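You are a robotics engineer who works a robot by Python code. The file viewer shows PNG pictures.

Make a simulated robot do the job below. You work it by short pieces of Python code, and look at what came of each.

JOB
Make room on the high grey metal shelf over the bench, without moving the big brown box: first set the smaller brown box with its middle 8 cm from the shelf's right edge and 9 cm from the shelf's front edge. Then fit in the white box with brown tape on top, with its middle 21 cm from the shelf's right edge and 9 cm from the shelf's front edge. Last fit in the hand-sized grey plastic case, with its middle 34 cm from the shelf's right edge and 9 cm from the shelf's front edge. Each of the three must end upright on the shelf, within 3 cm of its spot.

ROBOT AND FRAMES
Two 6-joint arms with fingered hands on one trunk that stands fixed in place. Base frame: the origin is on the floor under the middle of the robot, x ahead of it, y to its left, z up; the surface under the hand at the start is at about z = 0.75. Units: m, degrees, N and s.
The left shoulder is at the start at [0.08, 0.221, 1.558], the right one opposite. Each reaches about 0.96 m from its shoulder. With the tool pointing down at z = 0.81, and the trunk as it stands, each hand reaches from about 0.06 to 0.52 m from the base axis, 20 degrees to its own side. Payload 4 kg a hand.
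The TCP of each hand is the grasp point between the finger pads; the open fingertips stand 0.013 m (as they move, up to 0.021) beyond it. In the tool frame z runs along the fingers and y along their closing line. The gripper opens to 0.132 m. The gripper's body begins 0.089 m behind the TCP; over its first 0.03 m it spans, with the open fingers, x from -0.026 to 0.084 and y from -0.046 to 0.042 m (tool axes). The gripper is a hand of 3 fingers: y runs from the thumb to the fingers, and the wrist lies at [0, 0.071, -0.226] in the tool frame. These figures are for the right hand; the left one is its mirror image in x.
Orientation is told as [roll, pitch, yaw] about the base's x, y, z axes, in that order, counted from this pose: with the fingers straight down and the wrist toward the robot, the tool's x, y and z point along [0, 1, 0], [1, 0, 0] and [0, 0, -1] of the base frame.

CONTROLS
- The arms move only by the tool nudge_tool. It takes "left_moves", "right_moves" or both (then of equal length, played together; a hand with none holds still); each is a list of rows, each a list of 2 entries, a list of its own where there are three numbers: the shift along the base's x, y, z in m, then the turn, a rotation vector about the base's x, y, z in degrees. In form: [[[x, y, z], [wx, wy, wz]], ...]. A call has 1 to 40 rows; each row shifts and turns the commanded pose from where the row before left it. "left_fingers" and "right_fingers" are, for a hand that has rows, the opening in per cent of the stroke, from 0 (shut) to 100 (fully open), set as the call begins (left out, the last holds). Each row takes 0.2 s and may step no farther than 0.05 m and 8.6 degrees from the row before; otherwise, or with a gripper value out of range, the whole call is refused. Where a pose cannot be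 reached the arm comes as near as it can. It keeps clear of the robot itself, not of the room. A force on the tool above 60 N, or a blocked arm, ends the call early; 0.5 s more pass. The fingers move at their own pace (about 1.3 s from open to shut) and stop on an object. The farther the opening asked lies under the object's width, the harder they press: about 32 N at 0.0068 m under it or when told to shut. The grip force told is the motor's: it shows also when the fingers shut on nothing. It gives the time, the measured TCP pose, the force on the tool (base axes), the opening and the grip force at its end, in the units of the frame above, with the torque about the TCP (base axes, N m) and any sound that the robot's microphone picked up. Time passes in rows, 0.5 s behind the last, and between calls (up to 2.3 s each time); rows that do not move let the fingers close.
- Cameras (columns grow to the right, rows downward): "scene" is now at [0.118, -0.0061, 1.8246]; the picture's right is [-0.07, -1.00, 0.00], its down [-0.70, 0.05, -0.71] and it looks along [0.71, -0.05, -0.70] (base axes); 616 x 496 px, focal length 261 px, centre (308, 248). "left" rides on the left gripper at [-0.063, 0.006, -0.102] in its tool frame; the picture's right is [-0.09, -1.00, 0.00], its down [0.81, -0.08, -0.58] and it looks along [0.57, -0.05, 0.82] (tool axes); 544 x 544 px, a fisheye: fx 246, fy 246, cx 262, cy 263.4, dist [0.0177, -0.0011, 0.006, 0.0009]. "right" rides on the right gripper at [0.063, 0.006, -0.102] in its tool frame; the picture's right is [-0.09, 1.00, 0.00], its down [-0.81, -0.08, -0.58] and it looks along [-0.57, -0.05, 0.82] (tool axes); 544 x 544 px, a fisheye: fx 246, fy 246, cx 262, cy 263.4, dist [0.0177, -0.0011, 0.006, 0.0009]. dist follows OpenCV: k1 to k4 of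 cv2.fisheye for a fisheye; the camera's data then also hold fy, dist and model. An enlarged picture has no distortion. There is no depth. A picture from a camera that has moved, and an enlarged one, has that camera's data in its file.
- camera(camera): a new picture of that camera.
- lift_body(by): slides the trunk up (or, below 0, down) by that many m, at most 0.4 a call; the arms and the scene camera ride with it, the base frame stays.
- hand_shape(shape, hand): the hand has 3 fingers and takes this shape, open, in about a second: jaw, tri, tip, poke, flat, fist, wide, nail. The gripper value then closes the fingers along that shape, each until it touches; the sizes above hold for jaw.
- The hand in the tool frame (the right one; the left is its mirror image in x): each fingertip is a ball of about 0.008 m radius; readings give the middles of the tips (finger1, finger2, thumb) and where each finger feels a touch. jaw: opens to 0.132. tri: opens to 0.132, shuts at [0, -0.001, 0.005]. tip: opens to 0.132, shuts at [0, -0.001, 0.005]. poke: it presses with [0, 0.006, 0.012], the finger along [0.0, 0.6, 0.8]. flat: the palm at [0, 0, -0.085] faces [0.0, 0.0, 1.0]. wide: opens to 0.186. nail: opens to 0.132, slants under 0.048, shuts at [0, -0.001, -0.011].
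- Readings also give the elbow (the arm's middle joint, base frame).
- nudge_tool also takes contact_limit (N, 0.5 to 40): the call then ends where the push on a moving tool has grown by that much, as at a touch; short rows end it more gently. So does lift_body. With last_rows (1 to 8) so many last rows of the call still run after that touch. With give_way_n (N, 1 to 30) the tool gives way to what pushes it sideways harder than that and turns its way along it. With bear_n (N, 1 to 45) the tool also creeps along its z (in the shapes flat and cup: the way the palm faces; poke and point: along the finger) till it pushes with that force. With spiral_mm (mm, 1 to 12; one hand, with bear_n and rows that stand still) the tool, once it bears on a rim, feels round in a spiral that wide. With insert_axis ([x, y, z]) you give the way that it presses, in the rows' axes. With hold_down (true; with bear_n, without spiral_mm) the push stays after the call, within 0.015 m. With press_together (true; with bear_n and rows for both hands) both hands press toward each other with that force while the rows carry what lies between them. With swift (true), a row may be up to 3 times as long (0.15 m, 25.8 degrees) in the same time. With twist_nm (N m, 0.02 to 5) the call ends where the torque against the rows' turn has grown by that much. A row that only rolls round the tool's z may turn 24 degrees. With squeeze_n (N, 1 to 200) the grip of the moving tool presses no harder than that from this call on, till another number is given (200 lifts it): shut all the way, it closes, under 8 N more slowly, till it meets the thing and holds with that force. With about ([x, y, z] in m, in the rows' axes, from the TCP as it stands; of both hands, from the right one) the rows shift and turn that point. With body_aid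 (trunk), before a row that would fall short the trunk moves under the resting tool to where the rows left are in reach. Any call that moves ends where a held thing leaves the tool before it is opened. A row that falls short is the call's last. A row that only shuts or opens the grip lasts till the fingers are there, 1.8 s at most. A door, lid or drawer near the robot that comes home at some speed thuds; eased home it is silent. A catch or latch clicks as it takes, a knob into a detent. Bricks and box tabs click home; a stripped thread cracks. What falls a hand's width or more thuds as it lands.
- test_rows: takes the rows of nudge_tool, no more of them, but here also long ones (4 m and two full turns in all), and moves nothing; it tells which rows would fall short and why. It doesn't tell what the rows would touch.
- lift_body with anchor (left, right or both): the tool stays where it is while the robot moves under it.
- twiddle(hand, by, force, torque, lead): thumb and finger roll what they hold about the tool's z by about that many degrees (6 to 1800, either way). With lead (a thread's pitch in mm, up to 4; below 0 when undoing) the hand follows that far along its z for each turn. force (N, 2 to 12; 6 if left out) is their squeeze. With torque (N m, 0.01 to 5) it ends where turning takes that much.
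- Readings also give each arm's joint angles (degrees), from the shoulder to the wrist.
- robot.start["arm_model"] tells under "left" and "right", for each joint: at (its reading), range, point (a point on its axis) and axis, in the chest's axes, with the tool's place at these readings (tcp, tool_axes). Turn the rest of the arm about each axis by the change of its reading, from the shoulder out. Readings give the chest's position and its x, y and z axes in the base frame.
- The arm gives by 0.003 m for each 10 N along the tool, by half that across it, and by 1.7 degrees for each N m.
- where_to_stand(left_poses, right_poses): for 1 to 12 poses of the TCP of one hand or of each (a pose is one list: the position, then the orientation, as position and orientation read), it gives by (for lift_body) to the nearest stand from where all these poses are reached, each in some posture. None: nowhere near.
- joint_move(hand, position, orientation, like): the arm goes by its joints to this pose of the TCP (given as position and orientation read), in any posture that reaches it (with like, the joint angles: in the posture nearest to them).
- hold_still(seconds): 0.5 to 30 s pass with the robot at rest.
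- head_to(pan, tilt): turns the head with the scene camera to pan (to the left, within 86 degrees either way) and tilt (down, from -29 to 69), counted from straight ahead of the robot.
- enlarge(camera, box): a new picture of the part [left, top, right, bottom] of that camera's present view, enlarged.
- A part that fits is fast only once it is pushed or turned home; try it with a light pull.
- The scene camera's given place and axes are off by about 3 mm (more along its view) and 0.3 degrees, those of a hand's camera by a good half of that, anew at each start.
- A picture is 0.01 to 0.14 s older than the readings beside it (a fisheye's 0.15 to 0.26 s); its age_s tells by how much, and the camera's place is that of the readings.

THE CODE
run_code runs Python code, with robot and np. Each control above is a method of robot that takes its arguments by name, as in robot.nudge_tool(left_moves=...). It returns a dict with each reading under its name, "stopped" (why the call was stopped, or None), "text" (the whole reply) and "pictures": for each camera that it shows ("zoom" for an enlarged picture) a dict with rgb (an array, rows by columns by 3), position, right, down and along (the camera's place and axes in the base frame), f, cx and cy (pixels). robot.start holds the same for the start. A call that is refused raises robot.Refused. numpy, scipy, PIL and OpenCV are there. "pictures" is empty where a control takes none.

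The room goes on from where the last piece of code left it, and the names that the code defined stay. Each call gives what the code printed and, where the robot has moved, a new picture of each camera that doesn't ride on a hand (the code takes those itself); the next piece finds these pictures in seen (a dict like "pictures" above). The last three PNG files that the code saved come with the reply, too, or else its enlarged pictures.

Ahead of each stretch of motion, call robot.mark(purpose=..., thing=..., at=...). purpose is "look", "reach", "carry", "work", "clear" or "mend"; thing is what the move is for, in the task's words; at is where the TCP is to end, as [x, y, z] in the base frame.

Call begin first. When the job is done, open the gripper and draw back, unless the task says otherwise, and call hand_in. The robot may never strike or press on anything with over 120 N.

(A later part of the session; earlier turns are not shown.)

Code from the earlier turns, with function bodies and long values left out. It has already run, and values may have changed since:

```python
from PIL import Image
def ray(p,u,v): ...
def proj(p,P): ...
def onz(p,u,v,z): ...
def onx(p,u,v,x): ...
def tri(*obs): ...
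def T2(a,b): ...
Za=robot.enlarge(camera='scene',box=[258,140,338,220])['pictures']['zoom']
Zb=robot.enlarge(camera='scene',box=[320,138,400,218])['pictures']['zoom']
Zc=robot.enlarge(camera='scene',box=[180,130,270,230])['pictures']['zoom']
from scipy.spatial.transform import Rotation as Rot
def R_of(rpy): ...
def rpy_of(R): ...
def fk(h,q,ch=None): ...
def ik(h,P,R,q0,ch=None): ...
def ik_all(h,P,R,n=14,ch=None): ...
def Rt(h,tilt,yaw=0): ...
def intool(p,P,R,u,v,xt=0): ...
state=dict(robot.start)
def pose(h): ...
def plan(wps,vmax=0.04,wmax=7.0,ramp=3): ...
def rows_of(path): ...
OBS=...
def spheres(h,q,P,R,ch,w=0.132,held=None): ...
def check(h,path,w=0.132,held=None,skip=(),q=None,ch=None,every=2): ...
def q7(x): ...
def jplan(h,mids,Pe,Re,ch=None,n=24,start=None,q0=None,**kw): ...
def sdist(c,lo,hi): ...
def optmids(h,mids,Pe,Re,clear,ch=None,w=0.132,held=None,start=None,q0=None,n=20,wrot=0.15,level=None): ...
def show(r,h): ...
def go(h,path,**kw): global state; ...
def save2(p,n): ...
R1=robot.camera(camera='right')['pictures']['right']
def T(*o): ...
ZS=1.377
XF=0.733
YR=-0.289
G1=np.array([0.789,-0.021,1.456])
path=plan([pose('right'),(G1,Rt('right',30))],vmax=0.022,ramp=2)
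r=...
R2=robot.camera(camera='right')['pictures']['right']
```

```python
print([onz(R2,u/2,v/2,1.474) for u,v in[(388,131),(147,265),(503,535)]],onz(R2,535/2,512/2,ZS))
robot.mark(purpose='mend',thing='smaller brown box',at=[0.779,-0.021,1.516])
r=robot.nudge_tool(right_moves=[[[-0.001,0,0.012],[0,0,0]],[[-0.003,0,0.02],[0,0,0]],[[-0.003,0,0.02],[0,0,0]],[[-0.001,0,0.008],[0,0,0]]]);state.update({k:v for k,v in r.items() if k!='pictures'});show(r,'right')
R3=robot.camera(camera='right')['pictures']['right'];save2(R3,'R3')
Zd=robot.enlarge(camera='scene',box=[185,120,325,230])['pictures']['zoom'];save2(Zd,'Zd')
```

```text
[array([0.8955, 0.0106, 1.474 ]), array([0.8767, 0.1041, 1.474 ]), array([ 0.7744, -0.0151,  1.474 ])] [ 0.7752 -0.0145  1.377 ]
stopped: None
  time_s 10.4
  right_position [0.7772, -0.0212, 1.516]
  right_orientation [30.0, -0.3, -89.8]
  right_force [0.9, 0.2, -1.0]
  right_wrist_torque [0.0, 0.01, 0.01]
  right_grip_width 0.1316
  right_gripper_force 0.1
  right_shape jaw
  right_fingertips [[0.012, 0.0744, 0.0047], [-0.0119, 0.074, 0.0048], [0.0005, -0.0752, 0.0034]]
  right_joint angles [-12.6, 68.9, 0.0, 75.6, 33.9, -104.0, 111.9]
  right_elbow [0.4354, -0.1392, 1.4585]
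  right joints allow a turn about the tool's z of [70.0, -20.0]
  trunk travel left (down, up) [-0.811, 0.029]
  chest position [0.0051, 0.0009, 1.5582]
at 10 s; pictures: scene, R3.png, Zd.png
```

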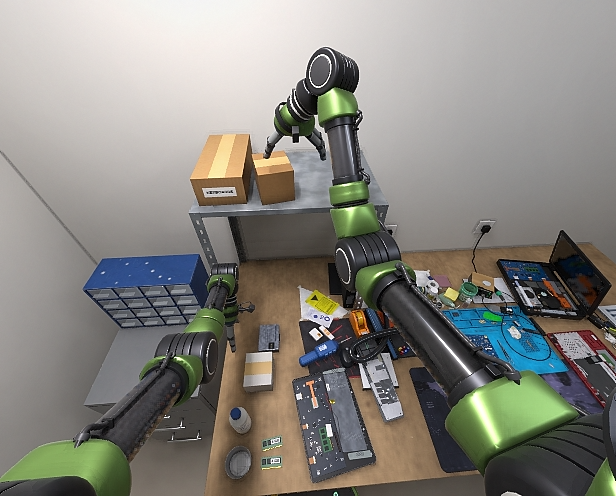

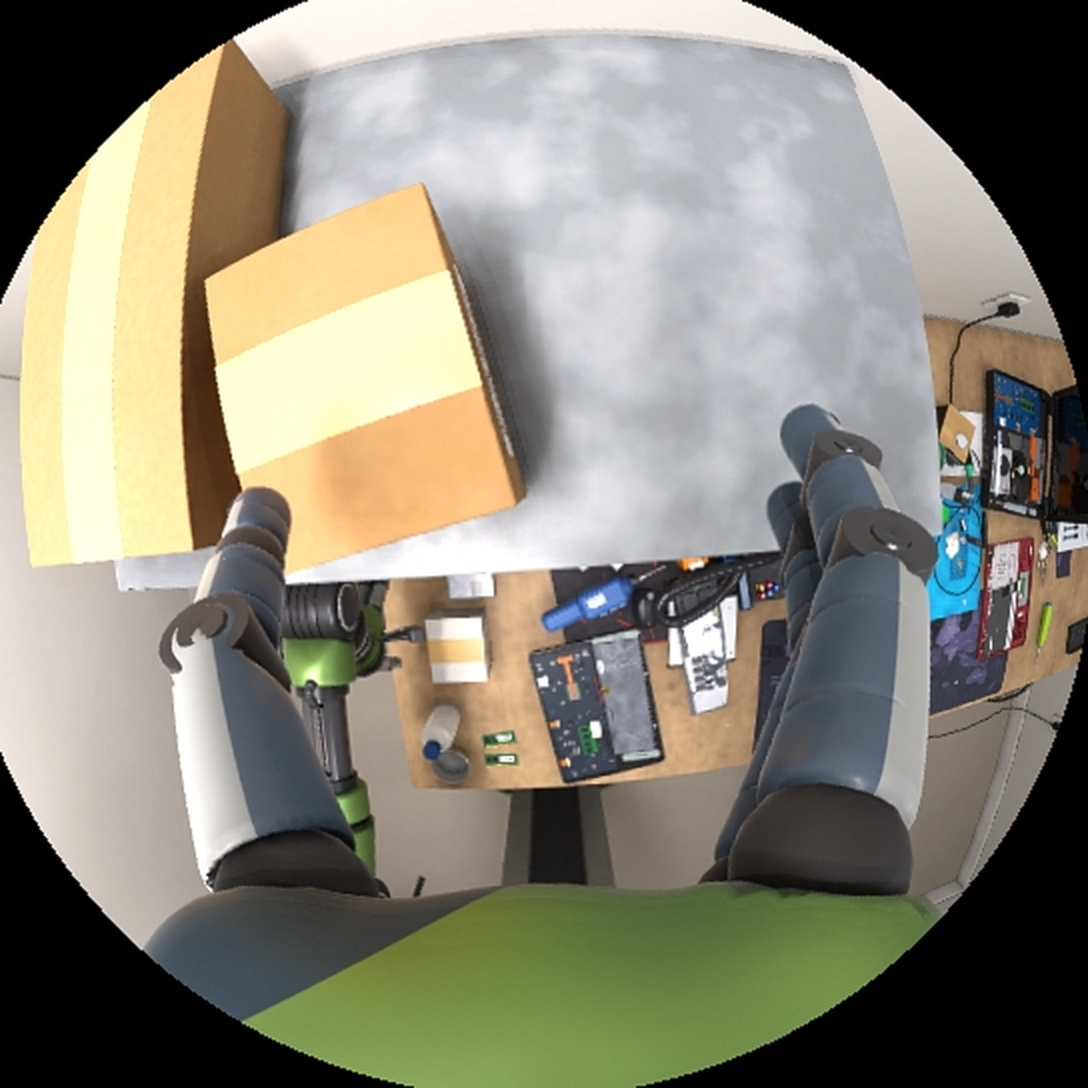

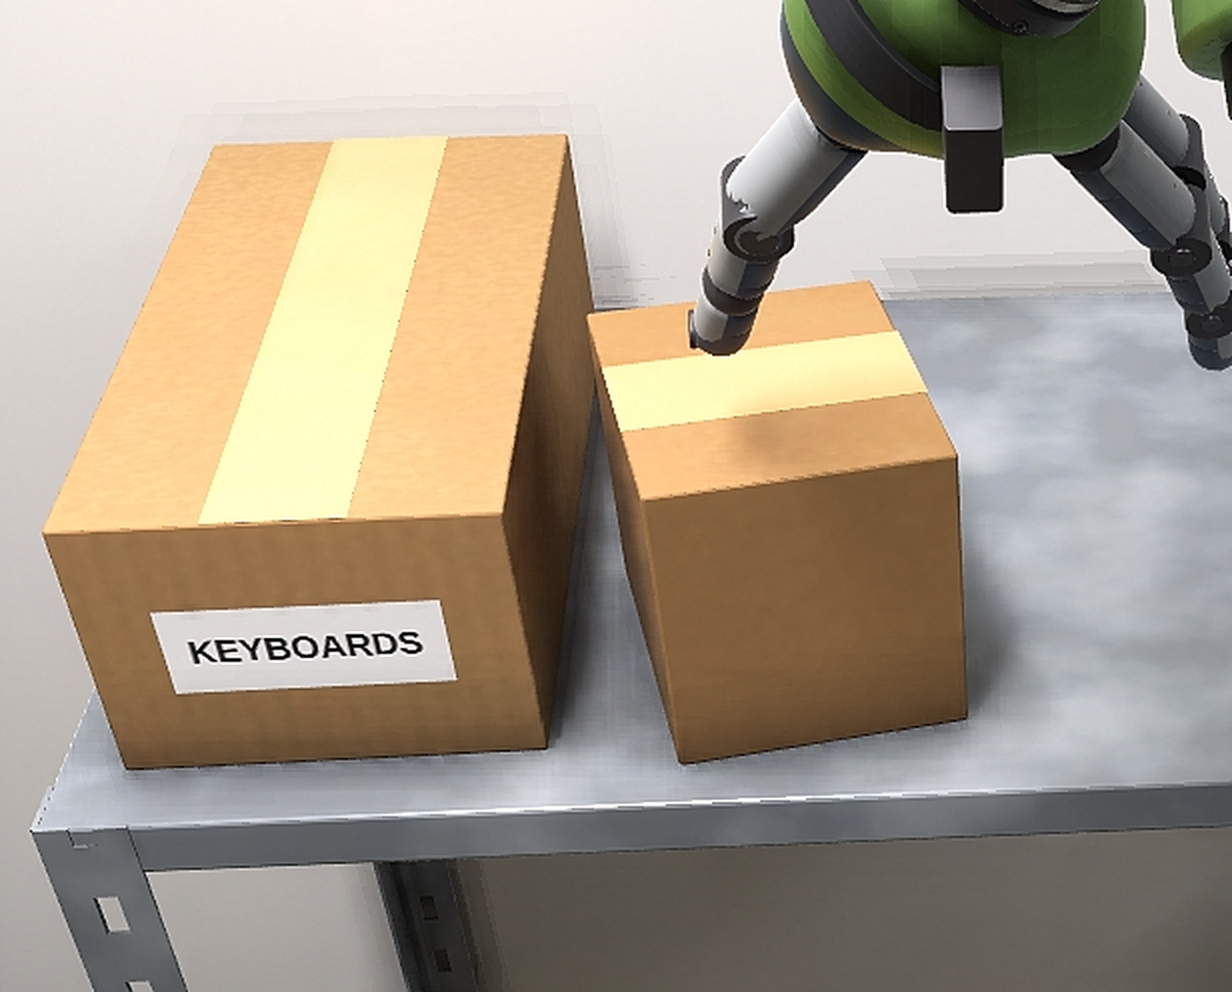

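```python
c=[T((Zd,*a),(R3,*b))for a,b in[((869,280),(421,183)),((587,316),(205,279)),((958,455),(516,505))]]
print(c)
cz=np.array([onz(Zd,u/2,v/2,1.474) for u,v in[(869,280),(587,316),(646,499),(958,455)]]);print(cz,cz.mean(0))
cr=np.array([onz(R3,u/2,v/2,1.474) for u,v in[(421,183),(205,279),(516,505)]]);print(cr,(cr[1]+cr[2])/2)
print('yaw',np.degrees(np.arctan2(*(cr[0]-cr[2])[[1,0]])),np.degrees(np.arctan2(*(cz[1]-cz[2])[[1,0]])),np.degrees(np.arctan2(*(cz[0]-cz[3])[[1,0]])))
print('big',[onz(Zd,u/2,v/2,1.464) for u,v in[(44,533),(502,513),(567,135),(214,146)]])
```

```text
[(array([0.8977, 0.0112, 1.4754]), [0.0, 0.0]), (array([0.8796, 0.1069, 1.4739]), [0.0002, 0.0002]), (array([ 0.7746, -0.0151,  1.4741]), [0.0003, 0.0003])]
[[ 0.9008  0.0112  1.474 ]
 [ 0.8797  0.107   1.474 ]
 [ 0.7545  0.0795  1.474 ]
 [ 0.7747 -0.0153  1.474 ]] [0.8274 0.0456 1.474 ]
[[ 0.8987  0.0115  1.474 ]
 [ 0.8794  0.1065  1.474 ]
 [ 0.7746 -0.0148  1.474 ]] [0.827  0.0459 1.474 ]
yaw 11.95879272670733 12.376052396423201 11.889467077658173
big [array([0.7653, 0.2632, 1.464 ]), array([0.7673, 0.1256, 1.464 ]), array([1.0641, 0.1309, 1.464 ]), array([1.063 , 0.2692, 1.464 ])]
at 10 s; pictures: none, as the robot has not moved
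```

```python
CMD={'right':(np.array([0.781,-0.021,1.516]),Rt('right',30))}
yaw=12.0;Rg=Rt('right',30,yaw);fw=np.array([np.cos(np.radians(yaw)),np.sin(np.radians(yaw)),0]);lf=np.array([-fw[1],fw[0],0])
C=np.array([0.827,0.046,0]);G1=C-0.009*fw-0.001*lf+[0,0,1.459]
A1=G1-0.012*fw+[0,0,0.05]
path=plan([pose('right'),(A1,Rg)],vmax=0.025,wmax=5,ramp=2)
print(G1,A1);check('right',path+[(G1,Rg)],w=0.118)
print(robot.test_rows(right_moves=rows_of(path+[(G1,Rg)]))['text'])
robot.mark(purpose='reach',thing='smaller brown box',at=G1.round(3).tolist())
r=go('right',path,right_fingers=89)
R4=robot.camera(camera='right')['pictures']['right'];save2(R4,'R4')
Ze=robot.enlarge(camera='scene',box=[205,100,325,215])['pictures']['zoom'];save2(Ze,'Ze')
```

```text
[0.8184 0.0432 1.459 ] [0.8067 0.0407 1.509 ]
0 [ 0.7772 -0.0212  1.516 ] [ -12.   69.   74.   34. -103.  111.] err 0.0000
2 [0.7876 0.0006 1.5135] [ -13.   71.   68.   36. -101.  107.] err 0.0000
4 [0.8032 0.0334 1.5098] [-15.  75.  58.  38. -98. 101.] err 0.0000
6 [0.8184 0.0432 1.459 ] [-15.  72.  54.  39. -94.  96.] err 0.0000
{'shelf': (0.06, 'f2', 6), 'big': (0.006, 'th', 6), 'brown': (-0.009, 'f1', 6)}
every row is in reach
right fingertips at the last pose, as now bent (base frame): [[0.847, -0.025, 1.461], [0.827, -0.029, 1.449], [0.806, 0.119, 1.456]]
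stopped: None
  time_s 11.9
  right_position [0.8074, 0.0422, 1.5095]
  right_orientation [30.0, -0.1, -78.3]
  right_force [0.3, 0.9, -0.7]
  right_wrist_torque [0.0, 0.0, -0.01]
  right_grip_width 0.1185
  right_gripper_force 0.0
  right_shape jaw
  right_fingertips [[0.0113, 0.0656, 0.0065], [-0.0114, 0.065, 0.0063], [-0.0003, -0.0672, 0.0037]]
  right_joint angles [-15.3, 75.5, 0.0, 57.9, 38.5, -98.4, 100.5]
  right_elbow [0.4386, -0.1233, 1.499]
  right joints allow a turn about the tool's z of [70.0, -50.0]
  trunk travel left (down, up) [-0.811, 0.029]
  chest position [0.005, 0.0012, 1.5582]
at 12 s; pictures: scene, R4.png, Ze.png
```

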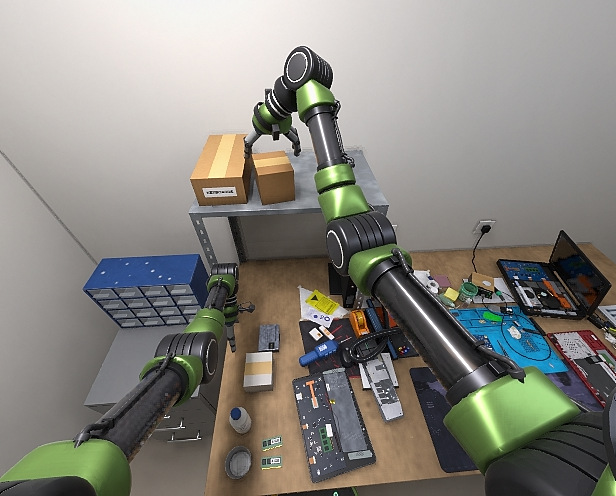

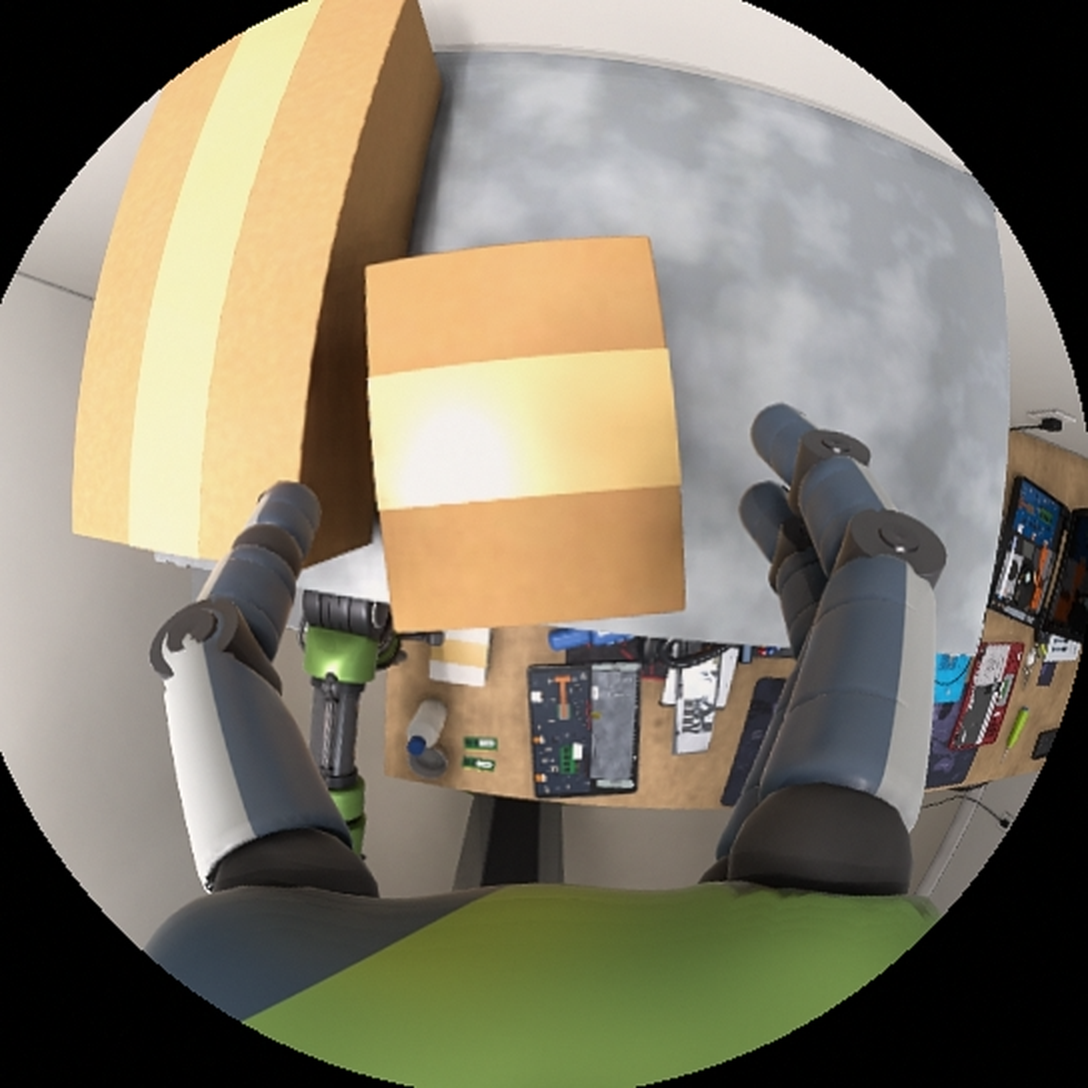

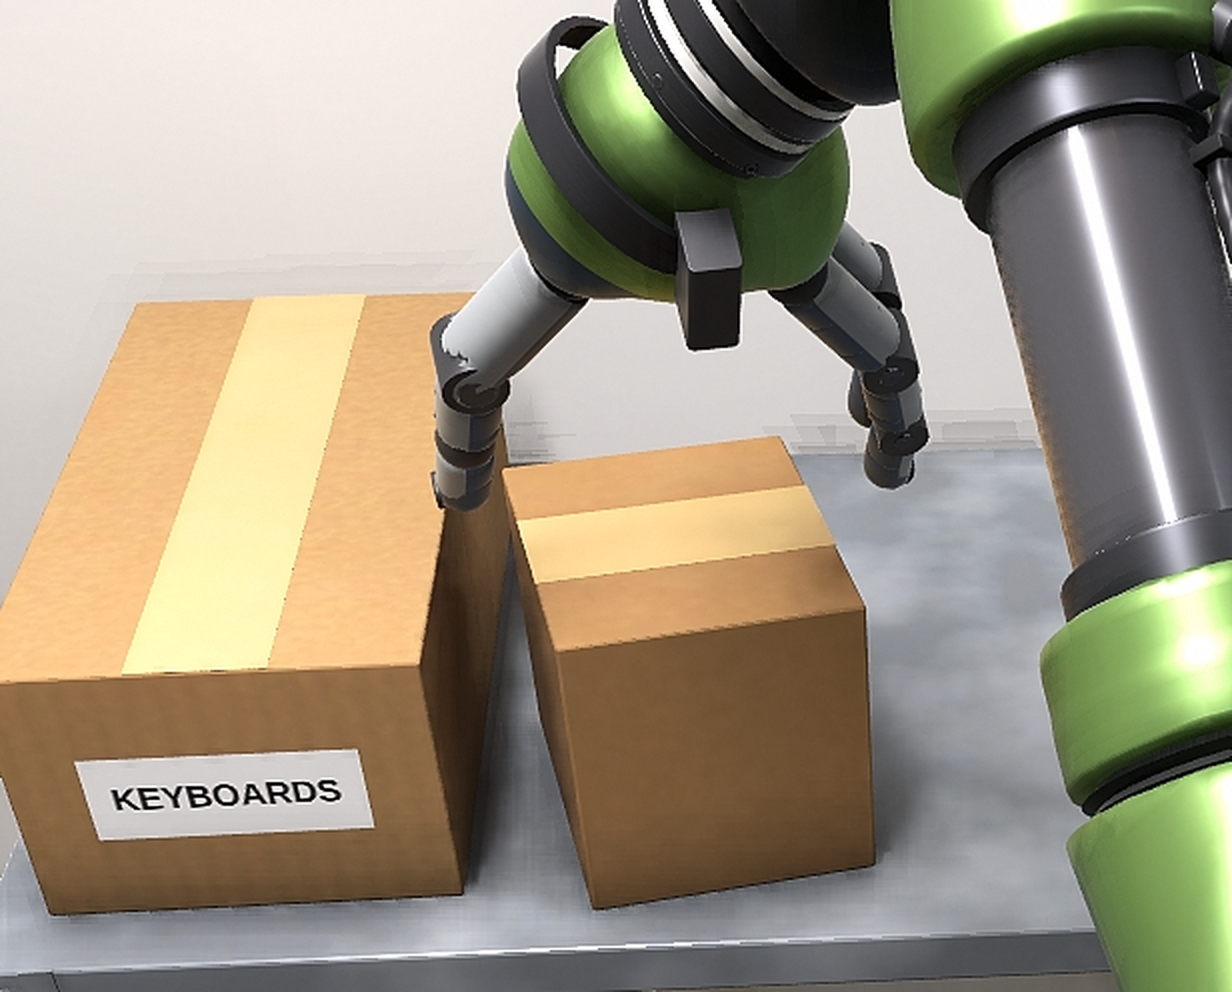

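```python
cr=np.array([onz(R4,u/2,v/2,1.474) for u,v in[(649,236),(365,267),(395,632),(685,609)]]);print(cr.mean(0))
def grip(h,sq):
    r=robot.nudge_tool(**{h+'_moves':[[[0,0,0],[0,0,0]]],h+'_fingers':0},squeeze_n=sq);state.update({k:v for k,v in r.items() if k!='pictures'});show(r,h);return r
G1[2]=1.455
path=plan([pose('right'),(G1,Rg)],vmax=0.02,ramp=1)
r=go('right',path,contact_limit=6)
if r['stopped'] is None and np.linalg.norm(r['right_force'])<4 and not any(r.get('right_touch') or []): r=grip('right',25)
R5=robot.camera(camera='right')['pictures']['right'];save2(R5,'R5')
```

```text
[0.8282 0.0481 1.474 ]
stopped: None
  time_s 14.6
  right_position [0.8173, 0.0437, 1.4541]
  right_orientation [30.0, -0.2, -77.8]
  right_force [-0.4, -0.4, -0.7]
  right_wrist_torque [-0.01, -0.02, -0.03]
  right_grip_width 0.1185
  right_gripper_force 0.1
  right_shape jaw
  right_fingertips [[0.0117, 0.0665, 0.0064], [-0.0122, 0.0671, 0.0064], [0.001, -0.0679, 0.0038]]
  right_joint angles [-15.1, 70.6, 0.0, 58.0, 38.5, -94.9, 97.1]
  right_elbow [0.4359, -0.1251, 1.4669]
  right joints allow a turn about the tool's z of [70.0, -50.0]
  trunk travel left (down, up) [-0.811, 0.029]
  chest position [0.0051, 0.001, 1.5582]
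stopped: None
  time_s 16.5
  right_position [0.8165, 0.0437, 1.4532]
  right_orientation [30.2, 0.2, -77.9]
  right_force [0.5, 1.9, 0.6]
  right_mean force [0.07, 0.07, -0.01]
  right_wrist_torque [-0.11, -0.03, 0.0]
  right_grip_width 0.0918
  right_gripper_force 24.7
  right_shape jaw
  right_fingertips [[0.0114, 0.0549, 0.0046], [-0.0117, 0.0555, 0.0045], [-0.0002, -0.0547, 0.004]]
  right_touch [[0.012, 0.0505, 0.0051], [-0.0118, 0.0499, 0.005], [-0.0004, -0.0482, 0.004]]
  right_joint angles [-15.0, 70.4, 0.0, 58.2, 38.8, -94.8, 97.2]
  right_elbow [0.4362, -0.1271, 1.4695]
  right joints allow a turn about the tool's z of [70.0, -50.0]
  trunk travel left (down, up) [-0.811, 0.029]
  chest position [0.0051, 0.0013, 1.5582]
at 16 s; pictures: scene, R5.png
```

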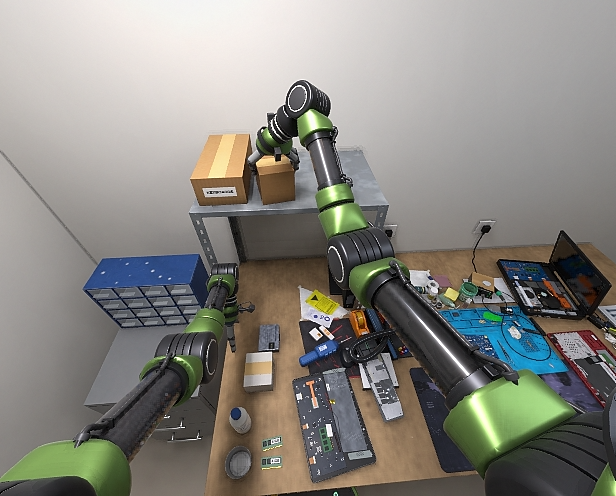

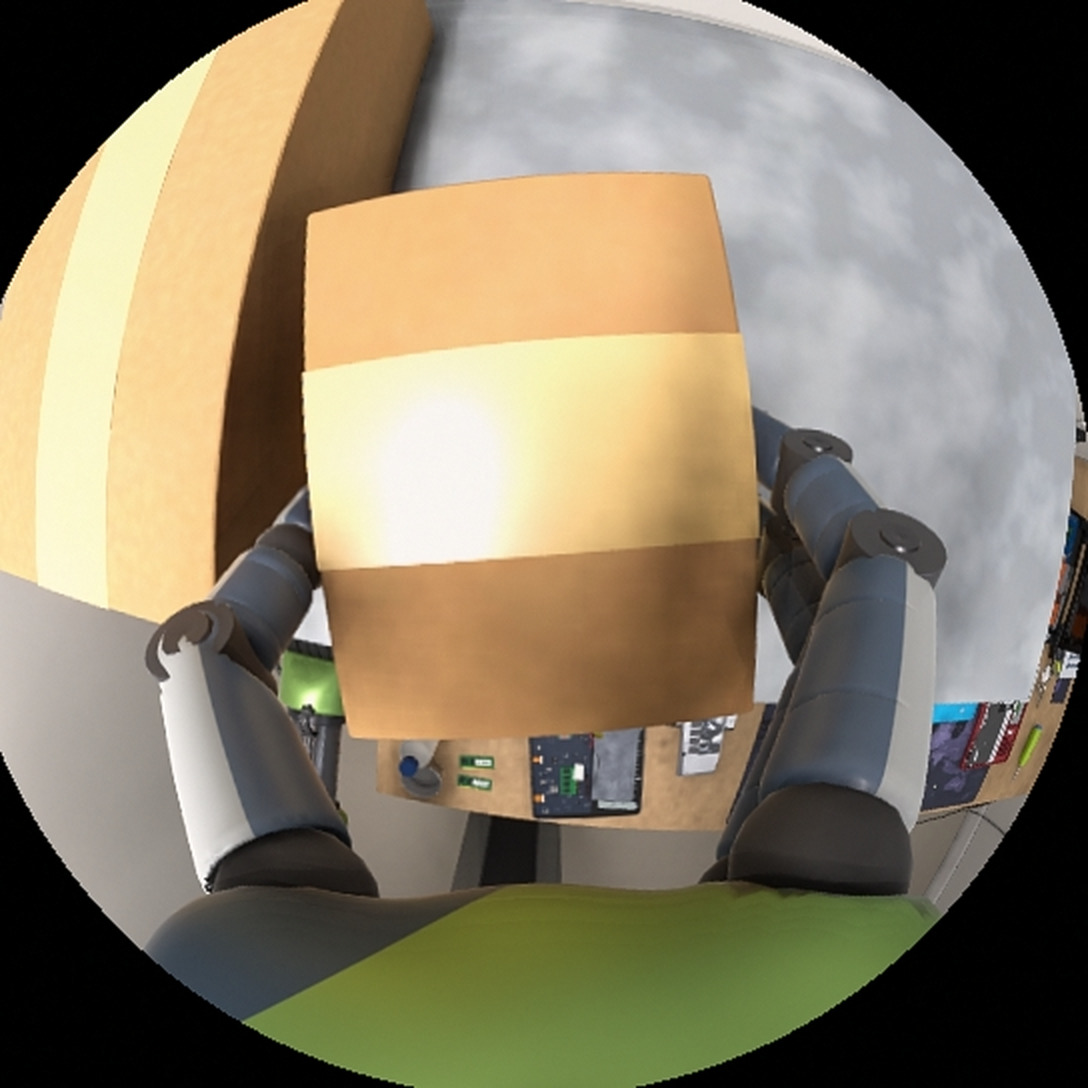

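```python
cr=np.array([onz(R5,u/2,v/2,1.474) for u,v in[(708,175),(308,215),(352,738),(751,710)]]);print(cr,cr.mean(0))
P,R=pose('right');cb=np.array([0.827,0.046,ZS])*.5+np.r_[cr.mean(0)[:2],ZS]*.5
offB=R.T@(cb-P);print('box bottom centre in tool',offB)
Rp=Rot.from_euler('z',-12,degrees=True).as_matrix()@R
TB=np.array([XF+0.09,YR+0.08,ZS]);PB=TB-Rp@offB;print(PB,rpy_of(Rp))
Rm=Rot.from_euler('z',-2,degrees=True).as_matrix()@R
path=plan([(P,R),(P+[0,-0.012,0.022],Rm),((P+PB)/2+[0,0,0.035],Rot.from_euler('z',-7,degrees=True).as_matrix()@R),(PB+[0,0.012,0.026],Rp),(PB+[0,0,0.01],Rp)],vmax=0.03,ramp=3)
check('right',path,w=0.1,skip=('brown',))
robot.mark(purpose='carry',thing='smaller brown box',at=PB.round(3).tolist())
r=go('right',path)
R6=robot.camera(camera='right')['pictures']['right'];save2(R6,'R6')
```

```text
[[ 0.9023  0.0109  1.474 ]
 [ 0.8823  0.1058  1.474 ]
 [ 0.7561  0.0783  1.474 ]
 [ 0.7774 -0.0157  1.474 ]] [0.8296 0.0448 1.474 ]
box bottom centre in tool [-0.0281  0.0011  0.0718]
[ 0.8111 -0.2082  1.4532] [ 30.2   0.2 -89.9]
0 [0.8165 0.0437 1.4532] [-15.  71.  56.  39. -94.  96.] err 0.0000
2 [0.8165 0.0321 1.475 ] [-14.  73.  57.  38. -95.  98.] err 0.0000
4 [ 0.8155 -0.021   1.4853] [-10.  71.  62.  39. -99. 100.] err 0.0000
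6 [ 0.8139 -0.0794  1.4882] [  -5.   70.   66.   41. -102.  100.] err 0.0000
8 [ 0.8123 -0.1378  1.4866] [  -1.   68.   69.   43. -104.  100.] err 0.0000
10 [ 0.8111 -0.1917  1.4803] [   4.   67.   70.   44. -105.   99.] err 0.0000
12 [ 0.8111 -0.2082  1.4632] [   6.   66.   71.   45. -105.   98.] err 0.0000
{'shelf': (0.054, 'f2', 0), 'postR': (0.078, 'f2', 12), 'big': (0.015, 'th', 0)}
stopped: None
  time_s 19.9
  right_position [0.815, -0.2085, 1.4648]
  right_orientation [29.9, 0.2, -89.6]
  right_force [0.7, -0.2, -4.1]
  right_wrist_torque [-0.03, 0.07, 0.03]
  right_grip_width 0.0917
  right_gripper_force 24.6
  right_shape jaw
  right_fingertips [[0.0114, 0.0549, 0.0046], [-0.0117, 0.0555, 0.0045], [-0.0002, -0.0547, 0.004]]
  right_touch [[0.0112, 0.0505, 0.0043], [-0.0116, 0.0502, 0.0049], [-0.0001, -0.0484, 0.0038]]
  right_joint angles [5.6, 65.5, 0.0, 71.6, 45.1, -105.4, 98.2]
  right_elbow [0.4363, -0.2561, 1.4376]
  right joints allow a turn about the tool's z of [80.0, -20.0]
  trunk travel left (down, up) [-0.811, 0.029]
  chest position [0.0071, -0.001, 1.5575]
at 20 s; pictures: scene, R6.png
```

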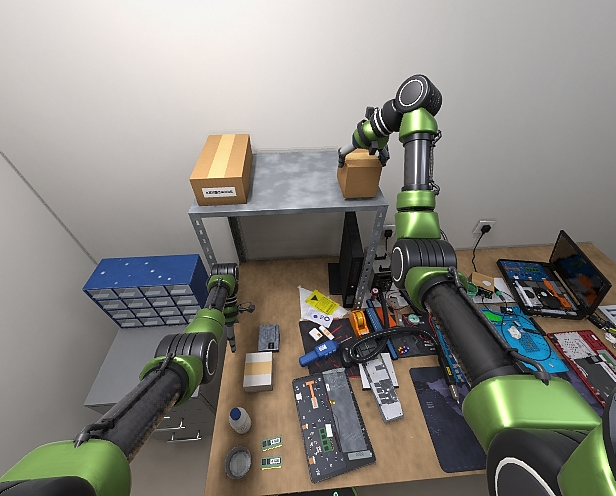

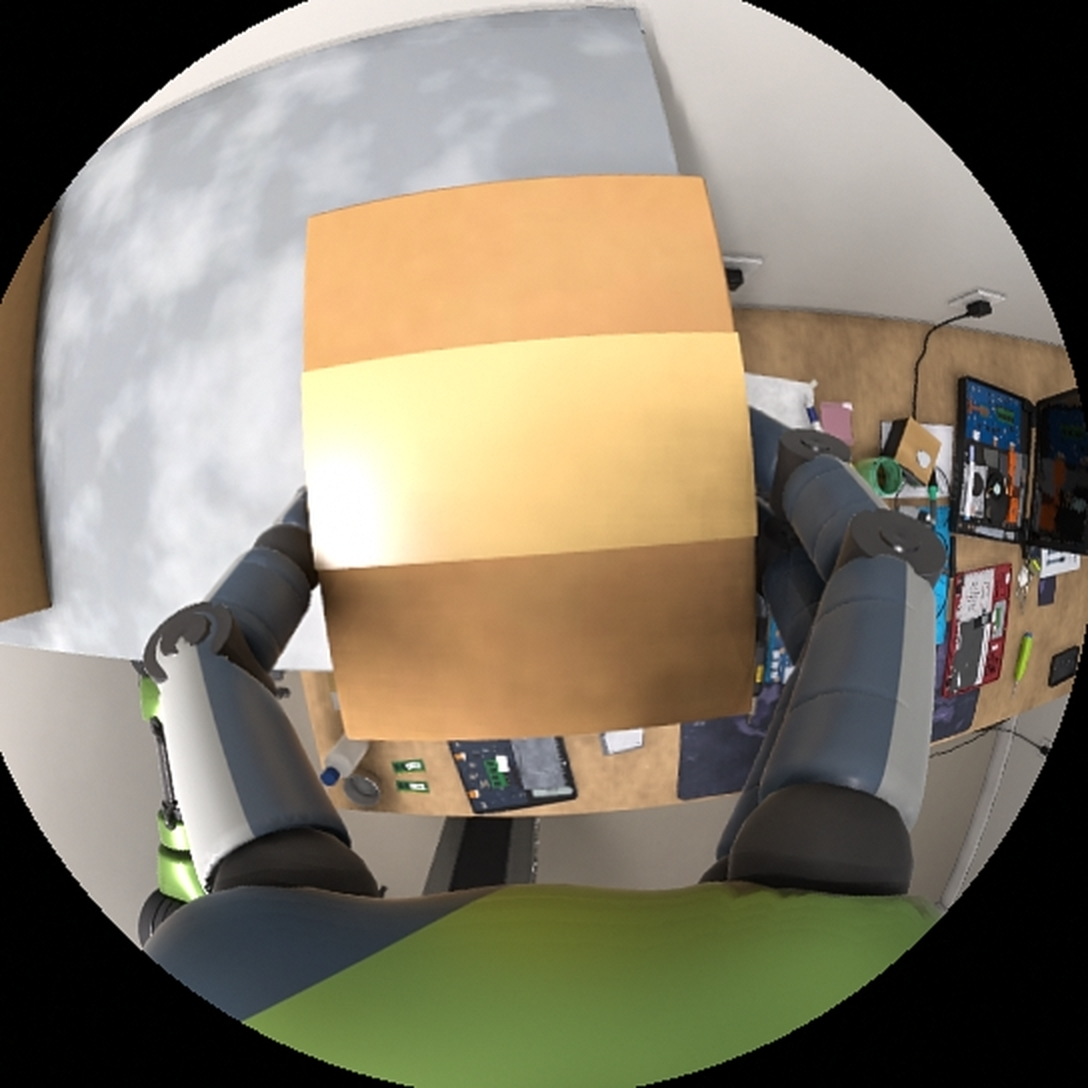

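```python
def raw(h,rows,**kw):
    r=robot.nudge_tool(**{h+'_moves':rows},**kw);state.update({k:v for k,v in r.items() if k!='pictures'});show(r,h);return r
Z0=[0,0,0]
r=raw('right',[[[-0.002,0,-0.005],Z0],[[-0.001,0,-0.004],Z0],[[0,0,-0.003],Z0],[[0,0,-0.002],Z0],[[0,0,-0.002],Z0]],contact_limit=5)
```

```text
stopped: stopped in row 5 (right hand): the force on the tool changed by as much as was asked; the commanded pose now lies on the row's line, as far along as the tool got
  time_s 21.7
  right_position [0.8096, -0.2068, 1.4539]
  right_orientation [30.2, 0.0, -89.7]
  right_force [0.0, 0.1, -2.3]
  right_wrist_torque [-0.04, 0.02, 0.0]
  right_grip_width 0.092
  right_gripper_force 25.2
  right_shape jaw
  right_fingertips [[0.0114, 0.0549, 0.0046], [-0.0117, 0.0555, 0.0045], [-0.0002, -0.0547, 0.004]]
  right_touch [[0.0122, 0.0503, 0.0043], [-0.0121, 0.05, 0.0044], [-0.0006, -0.0483, 0.004]]
  right_joint angles [5.4, 63.8, 0.0, 73.5, 44.7, -105.5, 98.1]
  right_elbow [0.4317, -0.2533, 1.4283]
  right joints allow a turn about the tool's z of [80.0, -20.0]
  trunk travel left (down, up) [-0.811, 0.029]
  chest position [0.0067, -0.0007, 1.5575]
at 22 s; pictures: scene
```

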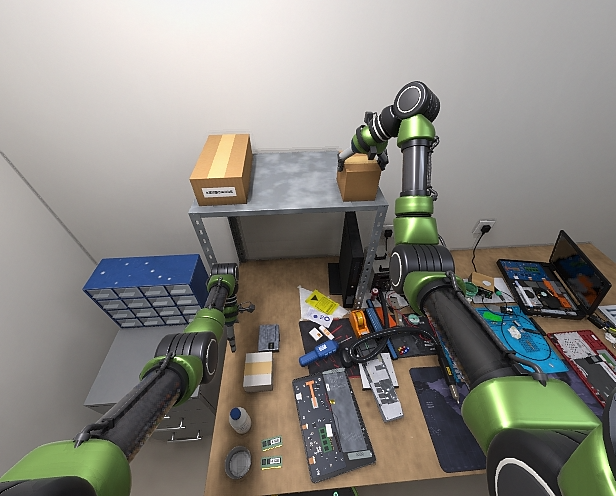

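```python
P,R=pose('right')
park=np.array([0.65,-0.31,1.51])
path=plan([(P,R),(P+[-0.02,0,0.05],R),(P+[-0.08,-0.04,0.07],Rt('right',42)),(park,Rt('right',55))],vmax=0.035,ramp=3)
OBS['brown']=([0.759,-0.258,ZS],[0.887,-0.159,1.474])
check('right',path)
t=robot.test_rows(right_moves=rows_of(path))['text'];print(t)
if 'every row' in t:
    robot.mark(purpose='clear',thing='smaller brown box',at=park.tolist())
    r=raw('right',[[Z0,Z0]],right_fingers=92)
    if r['stopped'] is None and r['right_grip_width']>0.115: r=go('right',path)
    Zf=robot.enlarge(camera='scene',box=[300,135,400,225])['pictures']['zoom'];save2(Zf,'Zf')
    Zg=robot.enlarge(camera='scene',box=[215,315,315,440])['pictures']['zoom'];save2(Zg,'Zg')
    L1=robot.camera(camera='left')['pictures']['left'];save2(L1,'L1')
```

```text
0 [ 0.8096 -0.2068  1.4539] [   5.   64.   72.   44. -105.   98.] err 0.0000
2 [ 0.8031 -0.2068  1.4801] [   5.   66.   73.   45. -107.  100.] err 0.0000
4 [ 0.7651 -0.2194  1.5169] [   7.   64.   85.   48. -112.  104.] err 0.0000
6 [ 0.7155 -0.2572  1.5237] [  13.   56.  103.   53. -112.  103.] err 0.0000
8 [ 0.6698 -0.2932  1.5175] [  19.   48.  116.   60. -111.  101.] err 0.0000
10 [ 0.65 -0.31  1.51] [  23.   45.  120.   62. -110.  100.] err 0.0000
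{'shelf': (0.055, 'f2', 0), 'postR': (0.07, 'f2', 0), 'brown': (-0.002, 'fm2', 0)}
every row is in reach
right fingertips at the last pose, as now bent (base frame): [[0.661, -0.367, 1.516], [0.648, -0.367, 1.496], [0.654, -0.258, 1.507]]
stopped: None
  time_s 22.9
  right_position [0.8095, -0.207, 1.4539]
  right_orientation [30.2, 0.2, -89.6]
  right_force [-0.7, 0.3, -0.3]
  right_mean force [0.02, 0.14, -0.63]
  right_wrist_torque [0.0, -0.01, -0.03]
  right_grip_width 0.1217
  right_gripper_force 0.0
  right_shape jaw
  right_fingertips [[0.0122, 0.0683, 0.0048], [-0.0124, 0.0679, 0.0052], [-0.0004, -0.0702, 0.0035]]
  right_joint angles [5.5, 63.7, 0.0, 73.5, 44.9, -105.4, 98.1]
  right_elbow [0.4331, -0.256, 1.4262]
  right joints allow a turn about the tool's z of [80.0, -20.0]
  trunk travel left (down, up) [-0.811, 0.029]
  chest position [0.0061, -0.0009, 1.5588]
stopped: None
  time_s 25.4
  right_position [0.6492, -0.312, 1.5085]
  right_orientation [54.8, 0.2, -90.2]
  right_force [0.2, 0.2, -0.3]
  right_wrist_torque [0.04, 0.02, -0.03]
  right_grip_width 0.1219
  right_gripper_force 0.1
  right_shape jaw
  right_fingertips [[0.0121, 0.0694, 0.005], [-0.0118, 0.0688, 0.0053], [-0.0004, -0.0702, 0.0035]]
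  right_joint angles [23.0, 44.7, 0.0, 121.1, 63.0, -110.1, 100.3]
  right_elbow [0.3496, -0.335, 1.3189]
  right joints allow a turn about the tool's z of [80.0, 0.0]
  trunk travel left (down, up) [-0.811, 0.029]
  chest position [0.0057, -0.0001, 1.5591]
at 25 s; pictures: scene, Zf.png, Zg.png, L1.png
```

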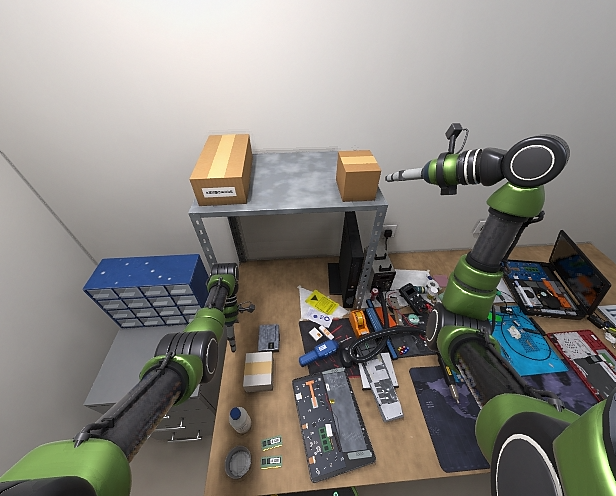

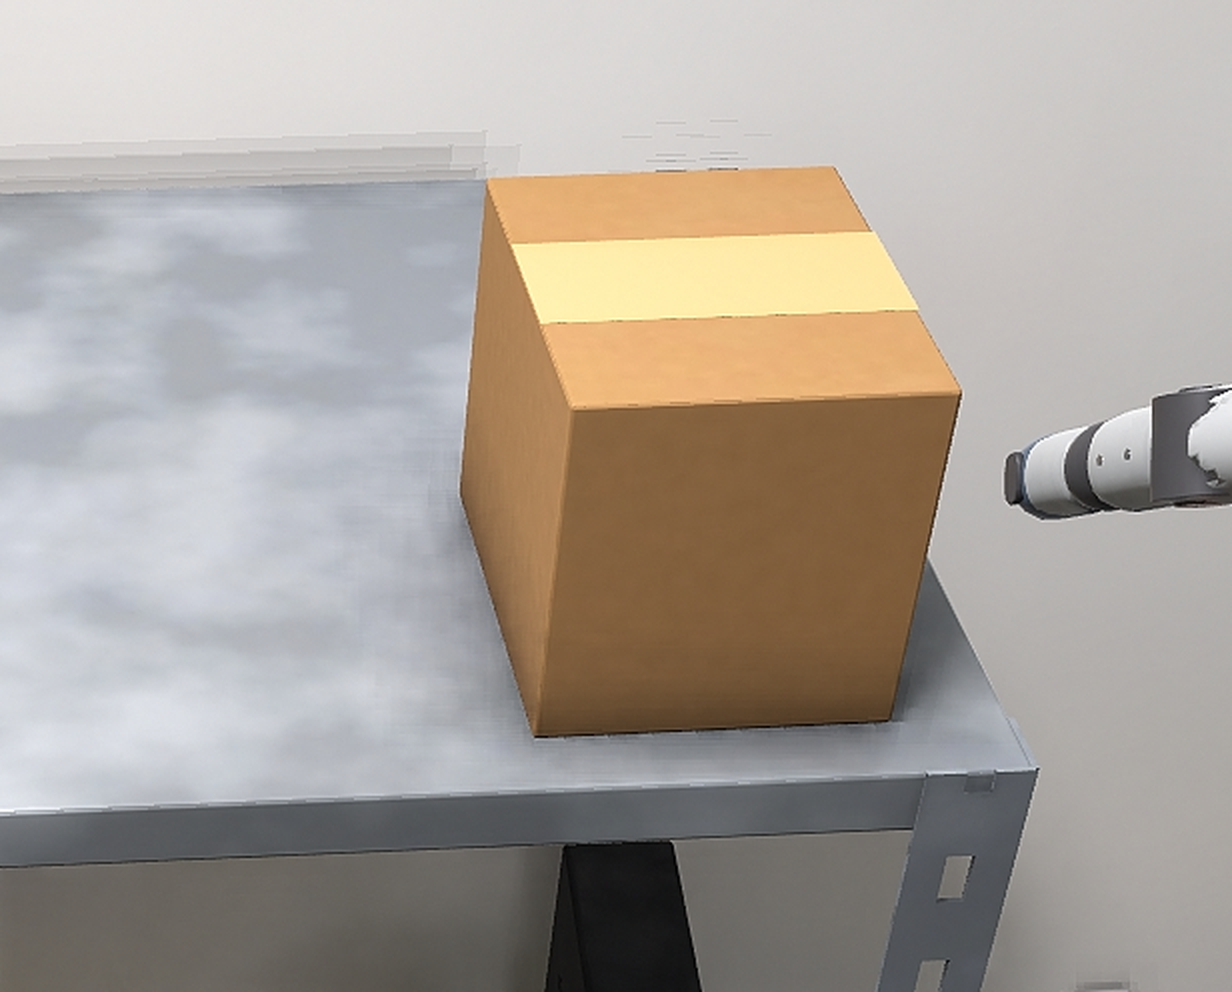

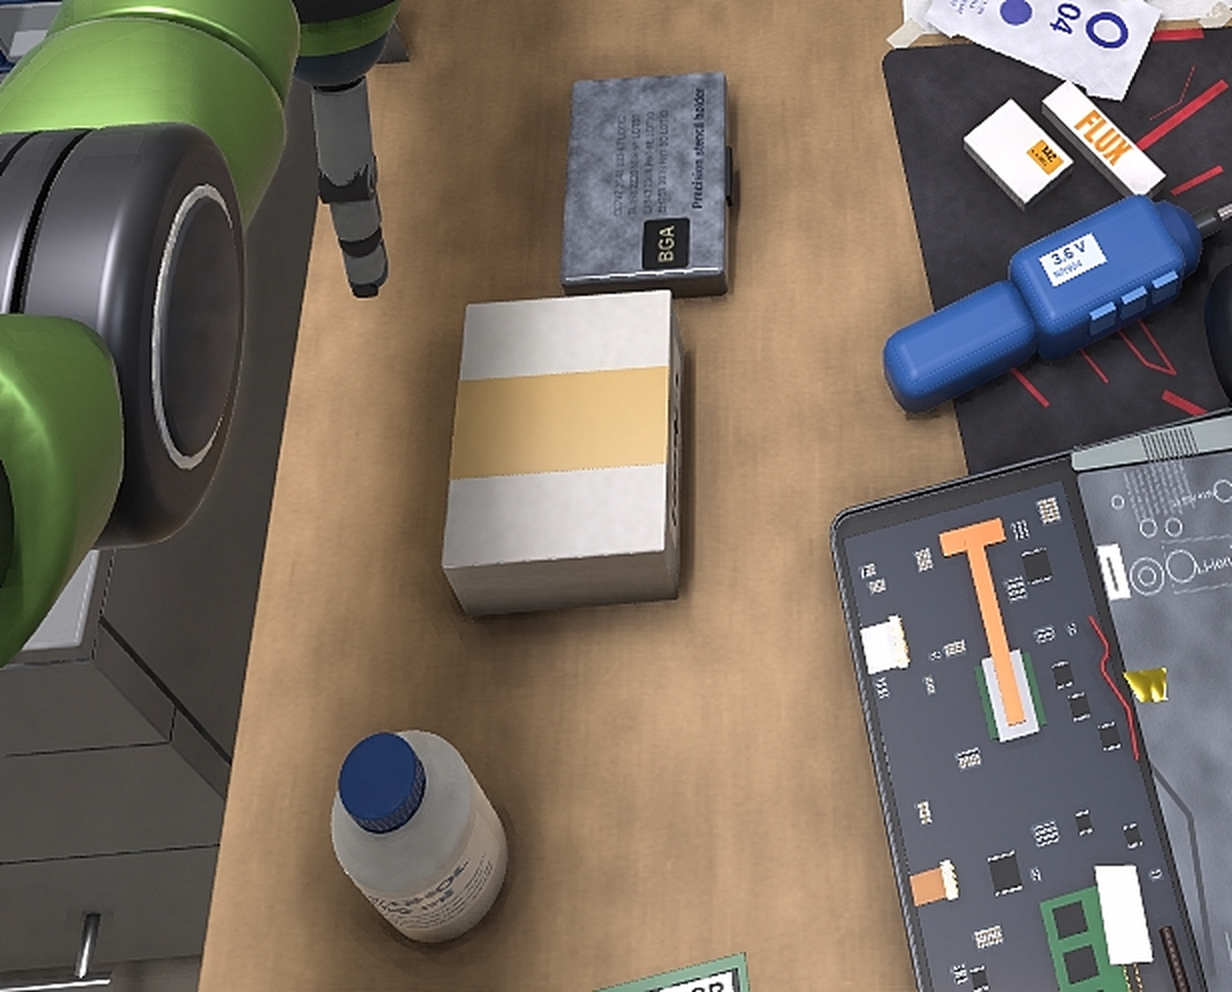

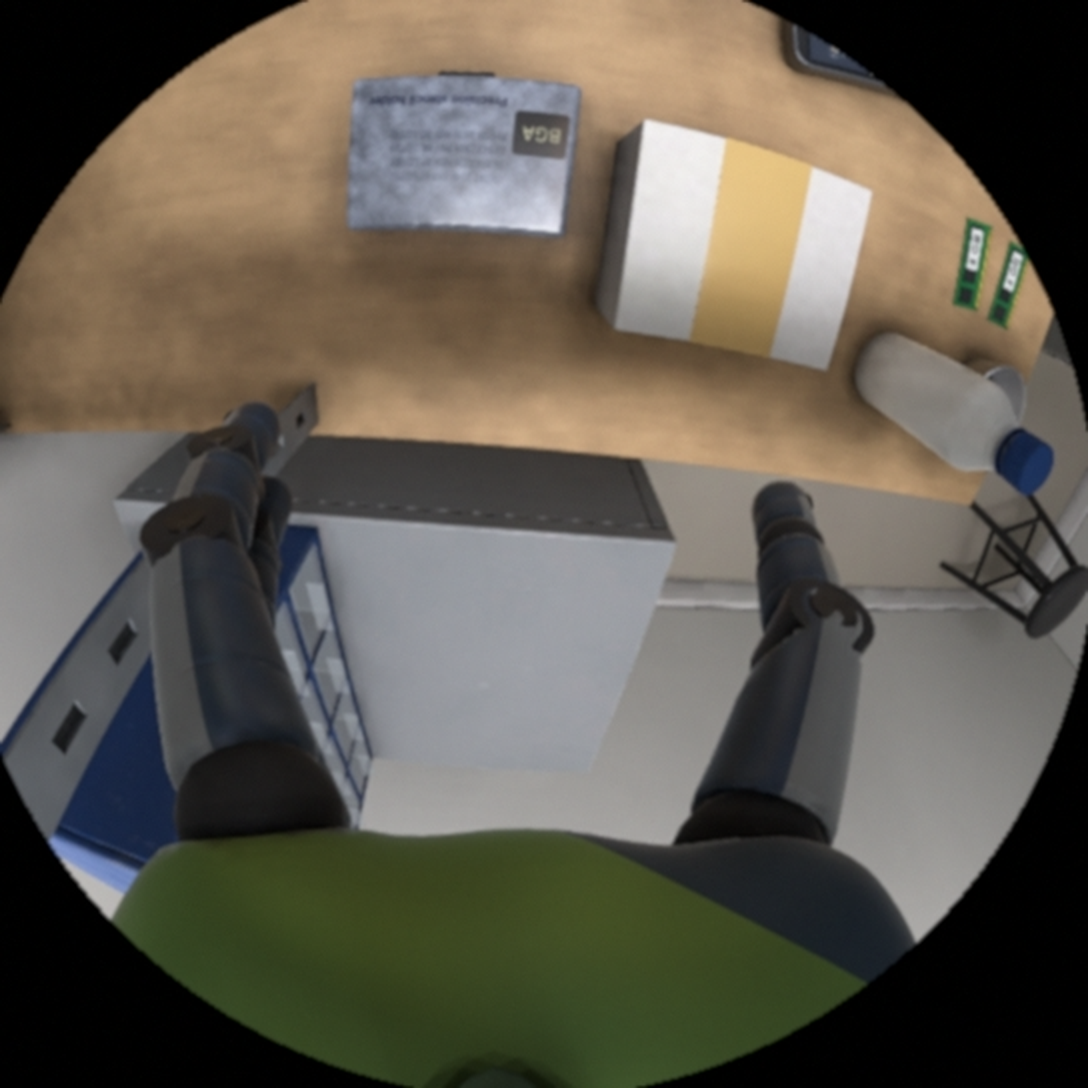

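```python
cz=np.array([onz(Zf,u/2,v/2,1.474) for u,v in[(487,178),(834,166),(962,391),(572,409)]]);fr=onz(Zf,1038/2,769/2,ZS)
print(cz,cz.mean(0),'corner',fr,'from front/right',cz.mean(0)[:2]-fr[:2])
OBS['bottle']=([0.315,0.17,0.75],[0.378,0.232,0.903]);OBS['blue']=([0.70,0.31,0.7],[1.0,0.8,1.02])
TW=32
GW=np.array([0.499,0.151,0.805]);AW=GW+[-0.015,0,0.068]
mids=optmids('left',[[0,25,55,10,-100,15],[0,10,75,35,-75,35]],AW,Rt('left',TW),{'white':0.03,'bottle':0.05,'case':0.06})
print(mids)
path=jplan('left',mids,AW,Rt('left',TW),wmax=8.0)
print(len(path));check('left',path+[(GW,Rt('left',TW))])
print(robot.test_rows(left_moves=rows_of(path+[(GW,Rt('left',TW))]))['text'])
print(ik_all('left',(0.819,-0.079,1.432),Rt('left',TW),6),ik_all('left',(0.80,-0.079,1.49),Rt('left',TW),6))
```

```text
[[ 0.884  -0.1567  1.474 ]
 [ 0.8843 -0.2546  1.474 ]
 [ 0.7561 -0.2553  1.474 ]
 [ 0.7544 -0.1573  1.474 ]] [ 0.8197 -0.206   1.474 ] corner [ 0.7306 -0.2883  1.377 ] from front/right [0.0891 0.0824]
[[   0.4505   44.3506   13.9147   23.7874  -91.0051   28.449 ]
 [  12.4225   13.233    78.4171   44.2325 -113.4245   48.6687]]
16
0 [0.6003 0.2199 0.9421] [  -0.   41.   33.    0. -114.    0.] err 0.0000
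2 [0.6012 0.2113 0.9279] [   0.   41.   30.    5. -110.    6.] err 0.0000
4 [0.5999 0.201  0.9074] [   1.   39.   31.   15. -104.   17.] err 0.0000
6 [0.5941 0.195  0.8932] [   3.   33.   39.   24. -101.   28.] err 0.0000
8 [0.5782 0.1866 0.8855] [  5.  23.  53.  34. -97.  38.] err 0.0000
10 [0.5491 0.1702 0.884 ] [  6.  10.  70.  42. -89.  47.] err 0.0000
12 [0.5147 0.1532 0.8821] [  4.  -2.  82.  48. -74.  53.] err 0.0000
14 [0.4893 0.1502 0.8752] [  1. -10.  87.  50. -60.  56.] err 0.0000
16 [0.499 0.151 0.805] [  0.  -4.  68.  58. -49.  44.] err 0.0000
{'postL': (0.001, 'wrist', 0), 'bench': (0.033, 'f1', 16), 'white': (-0.002, 'fm1', 16), 'case': (0.075, 'th', 16), 'bottle': (0.002, 'body', 16), 'blue': (0.069, 'wrist', 6)}
every row is in reach
left fingertips at the last pose, as now bent (base frame): [[0.51, 0.226, 0.808], [0.489, 0.226, 0.796], [0.499, 0.077, 0.803]]
[array([-20.2795,  68.0551,   0.    ,  58.0655,  27.7046, -83.9944, 106.2141]), array([ -20.287 ,   68.025 ,    0.    ,   58.0932, -152.3032,   83.9966,  -73.7786])] [array([-20.8669,  71.5508,   0.    ,  61.697 ,  27.1392, -90.115 , 109.9004]), array([ -20.8738,   71.522 ,    0.    ,   61.7234, -152.8682,   90.1176,  -70.0935])]
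at 25 s; pictures: scene
```

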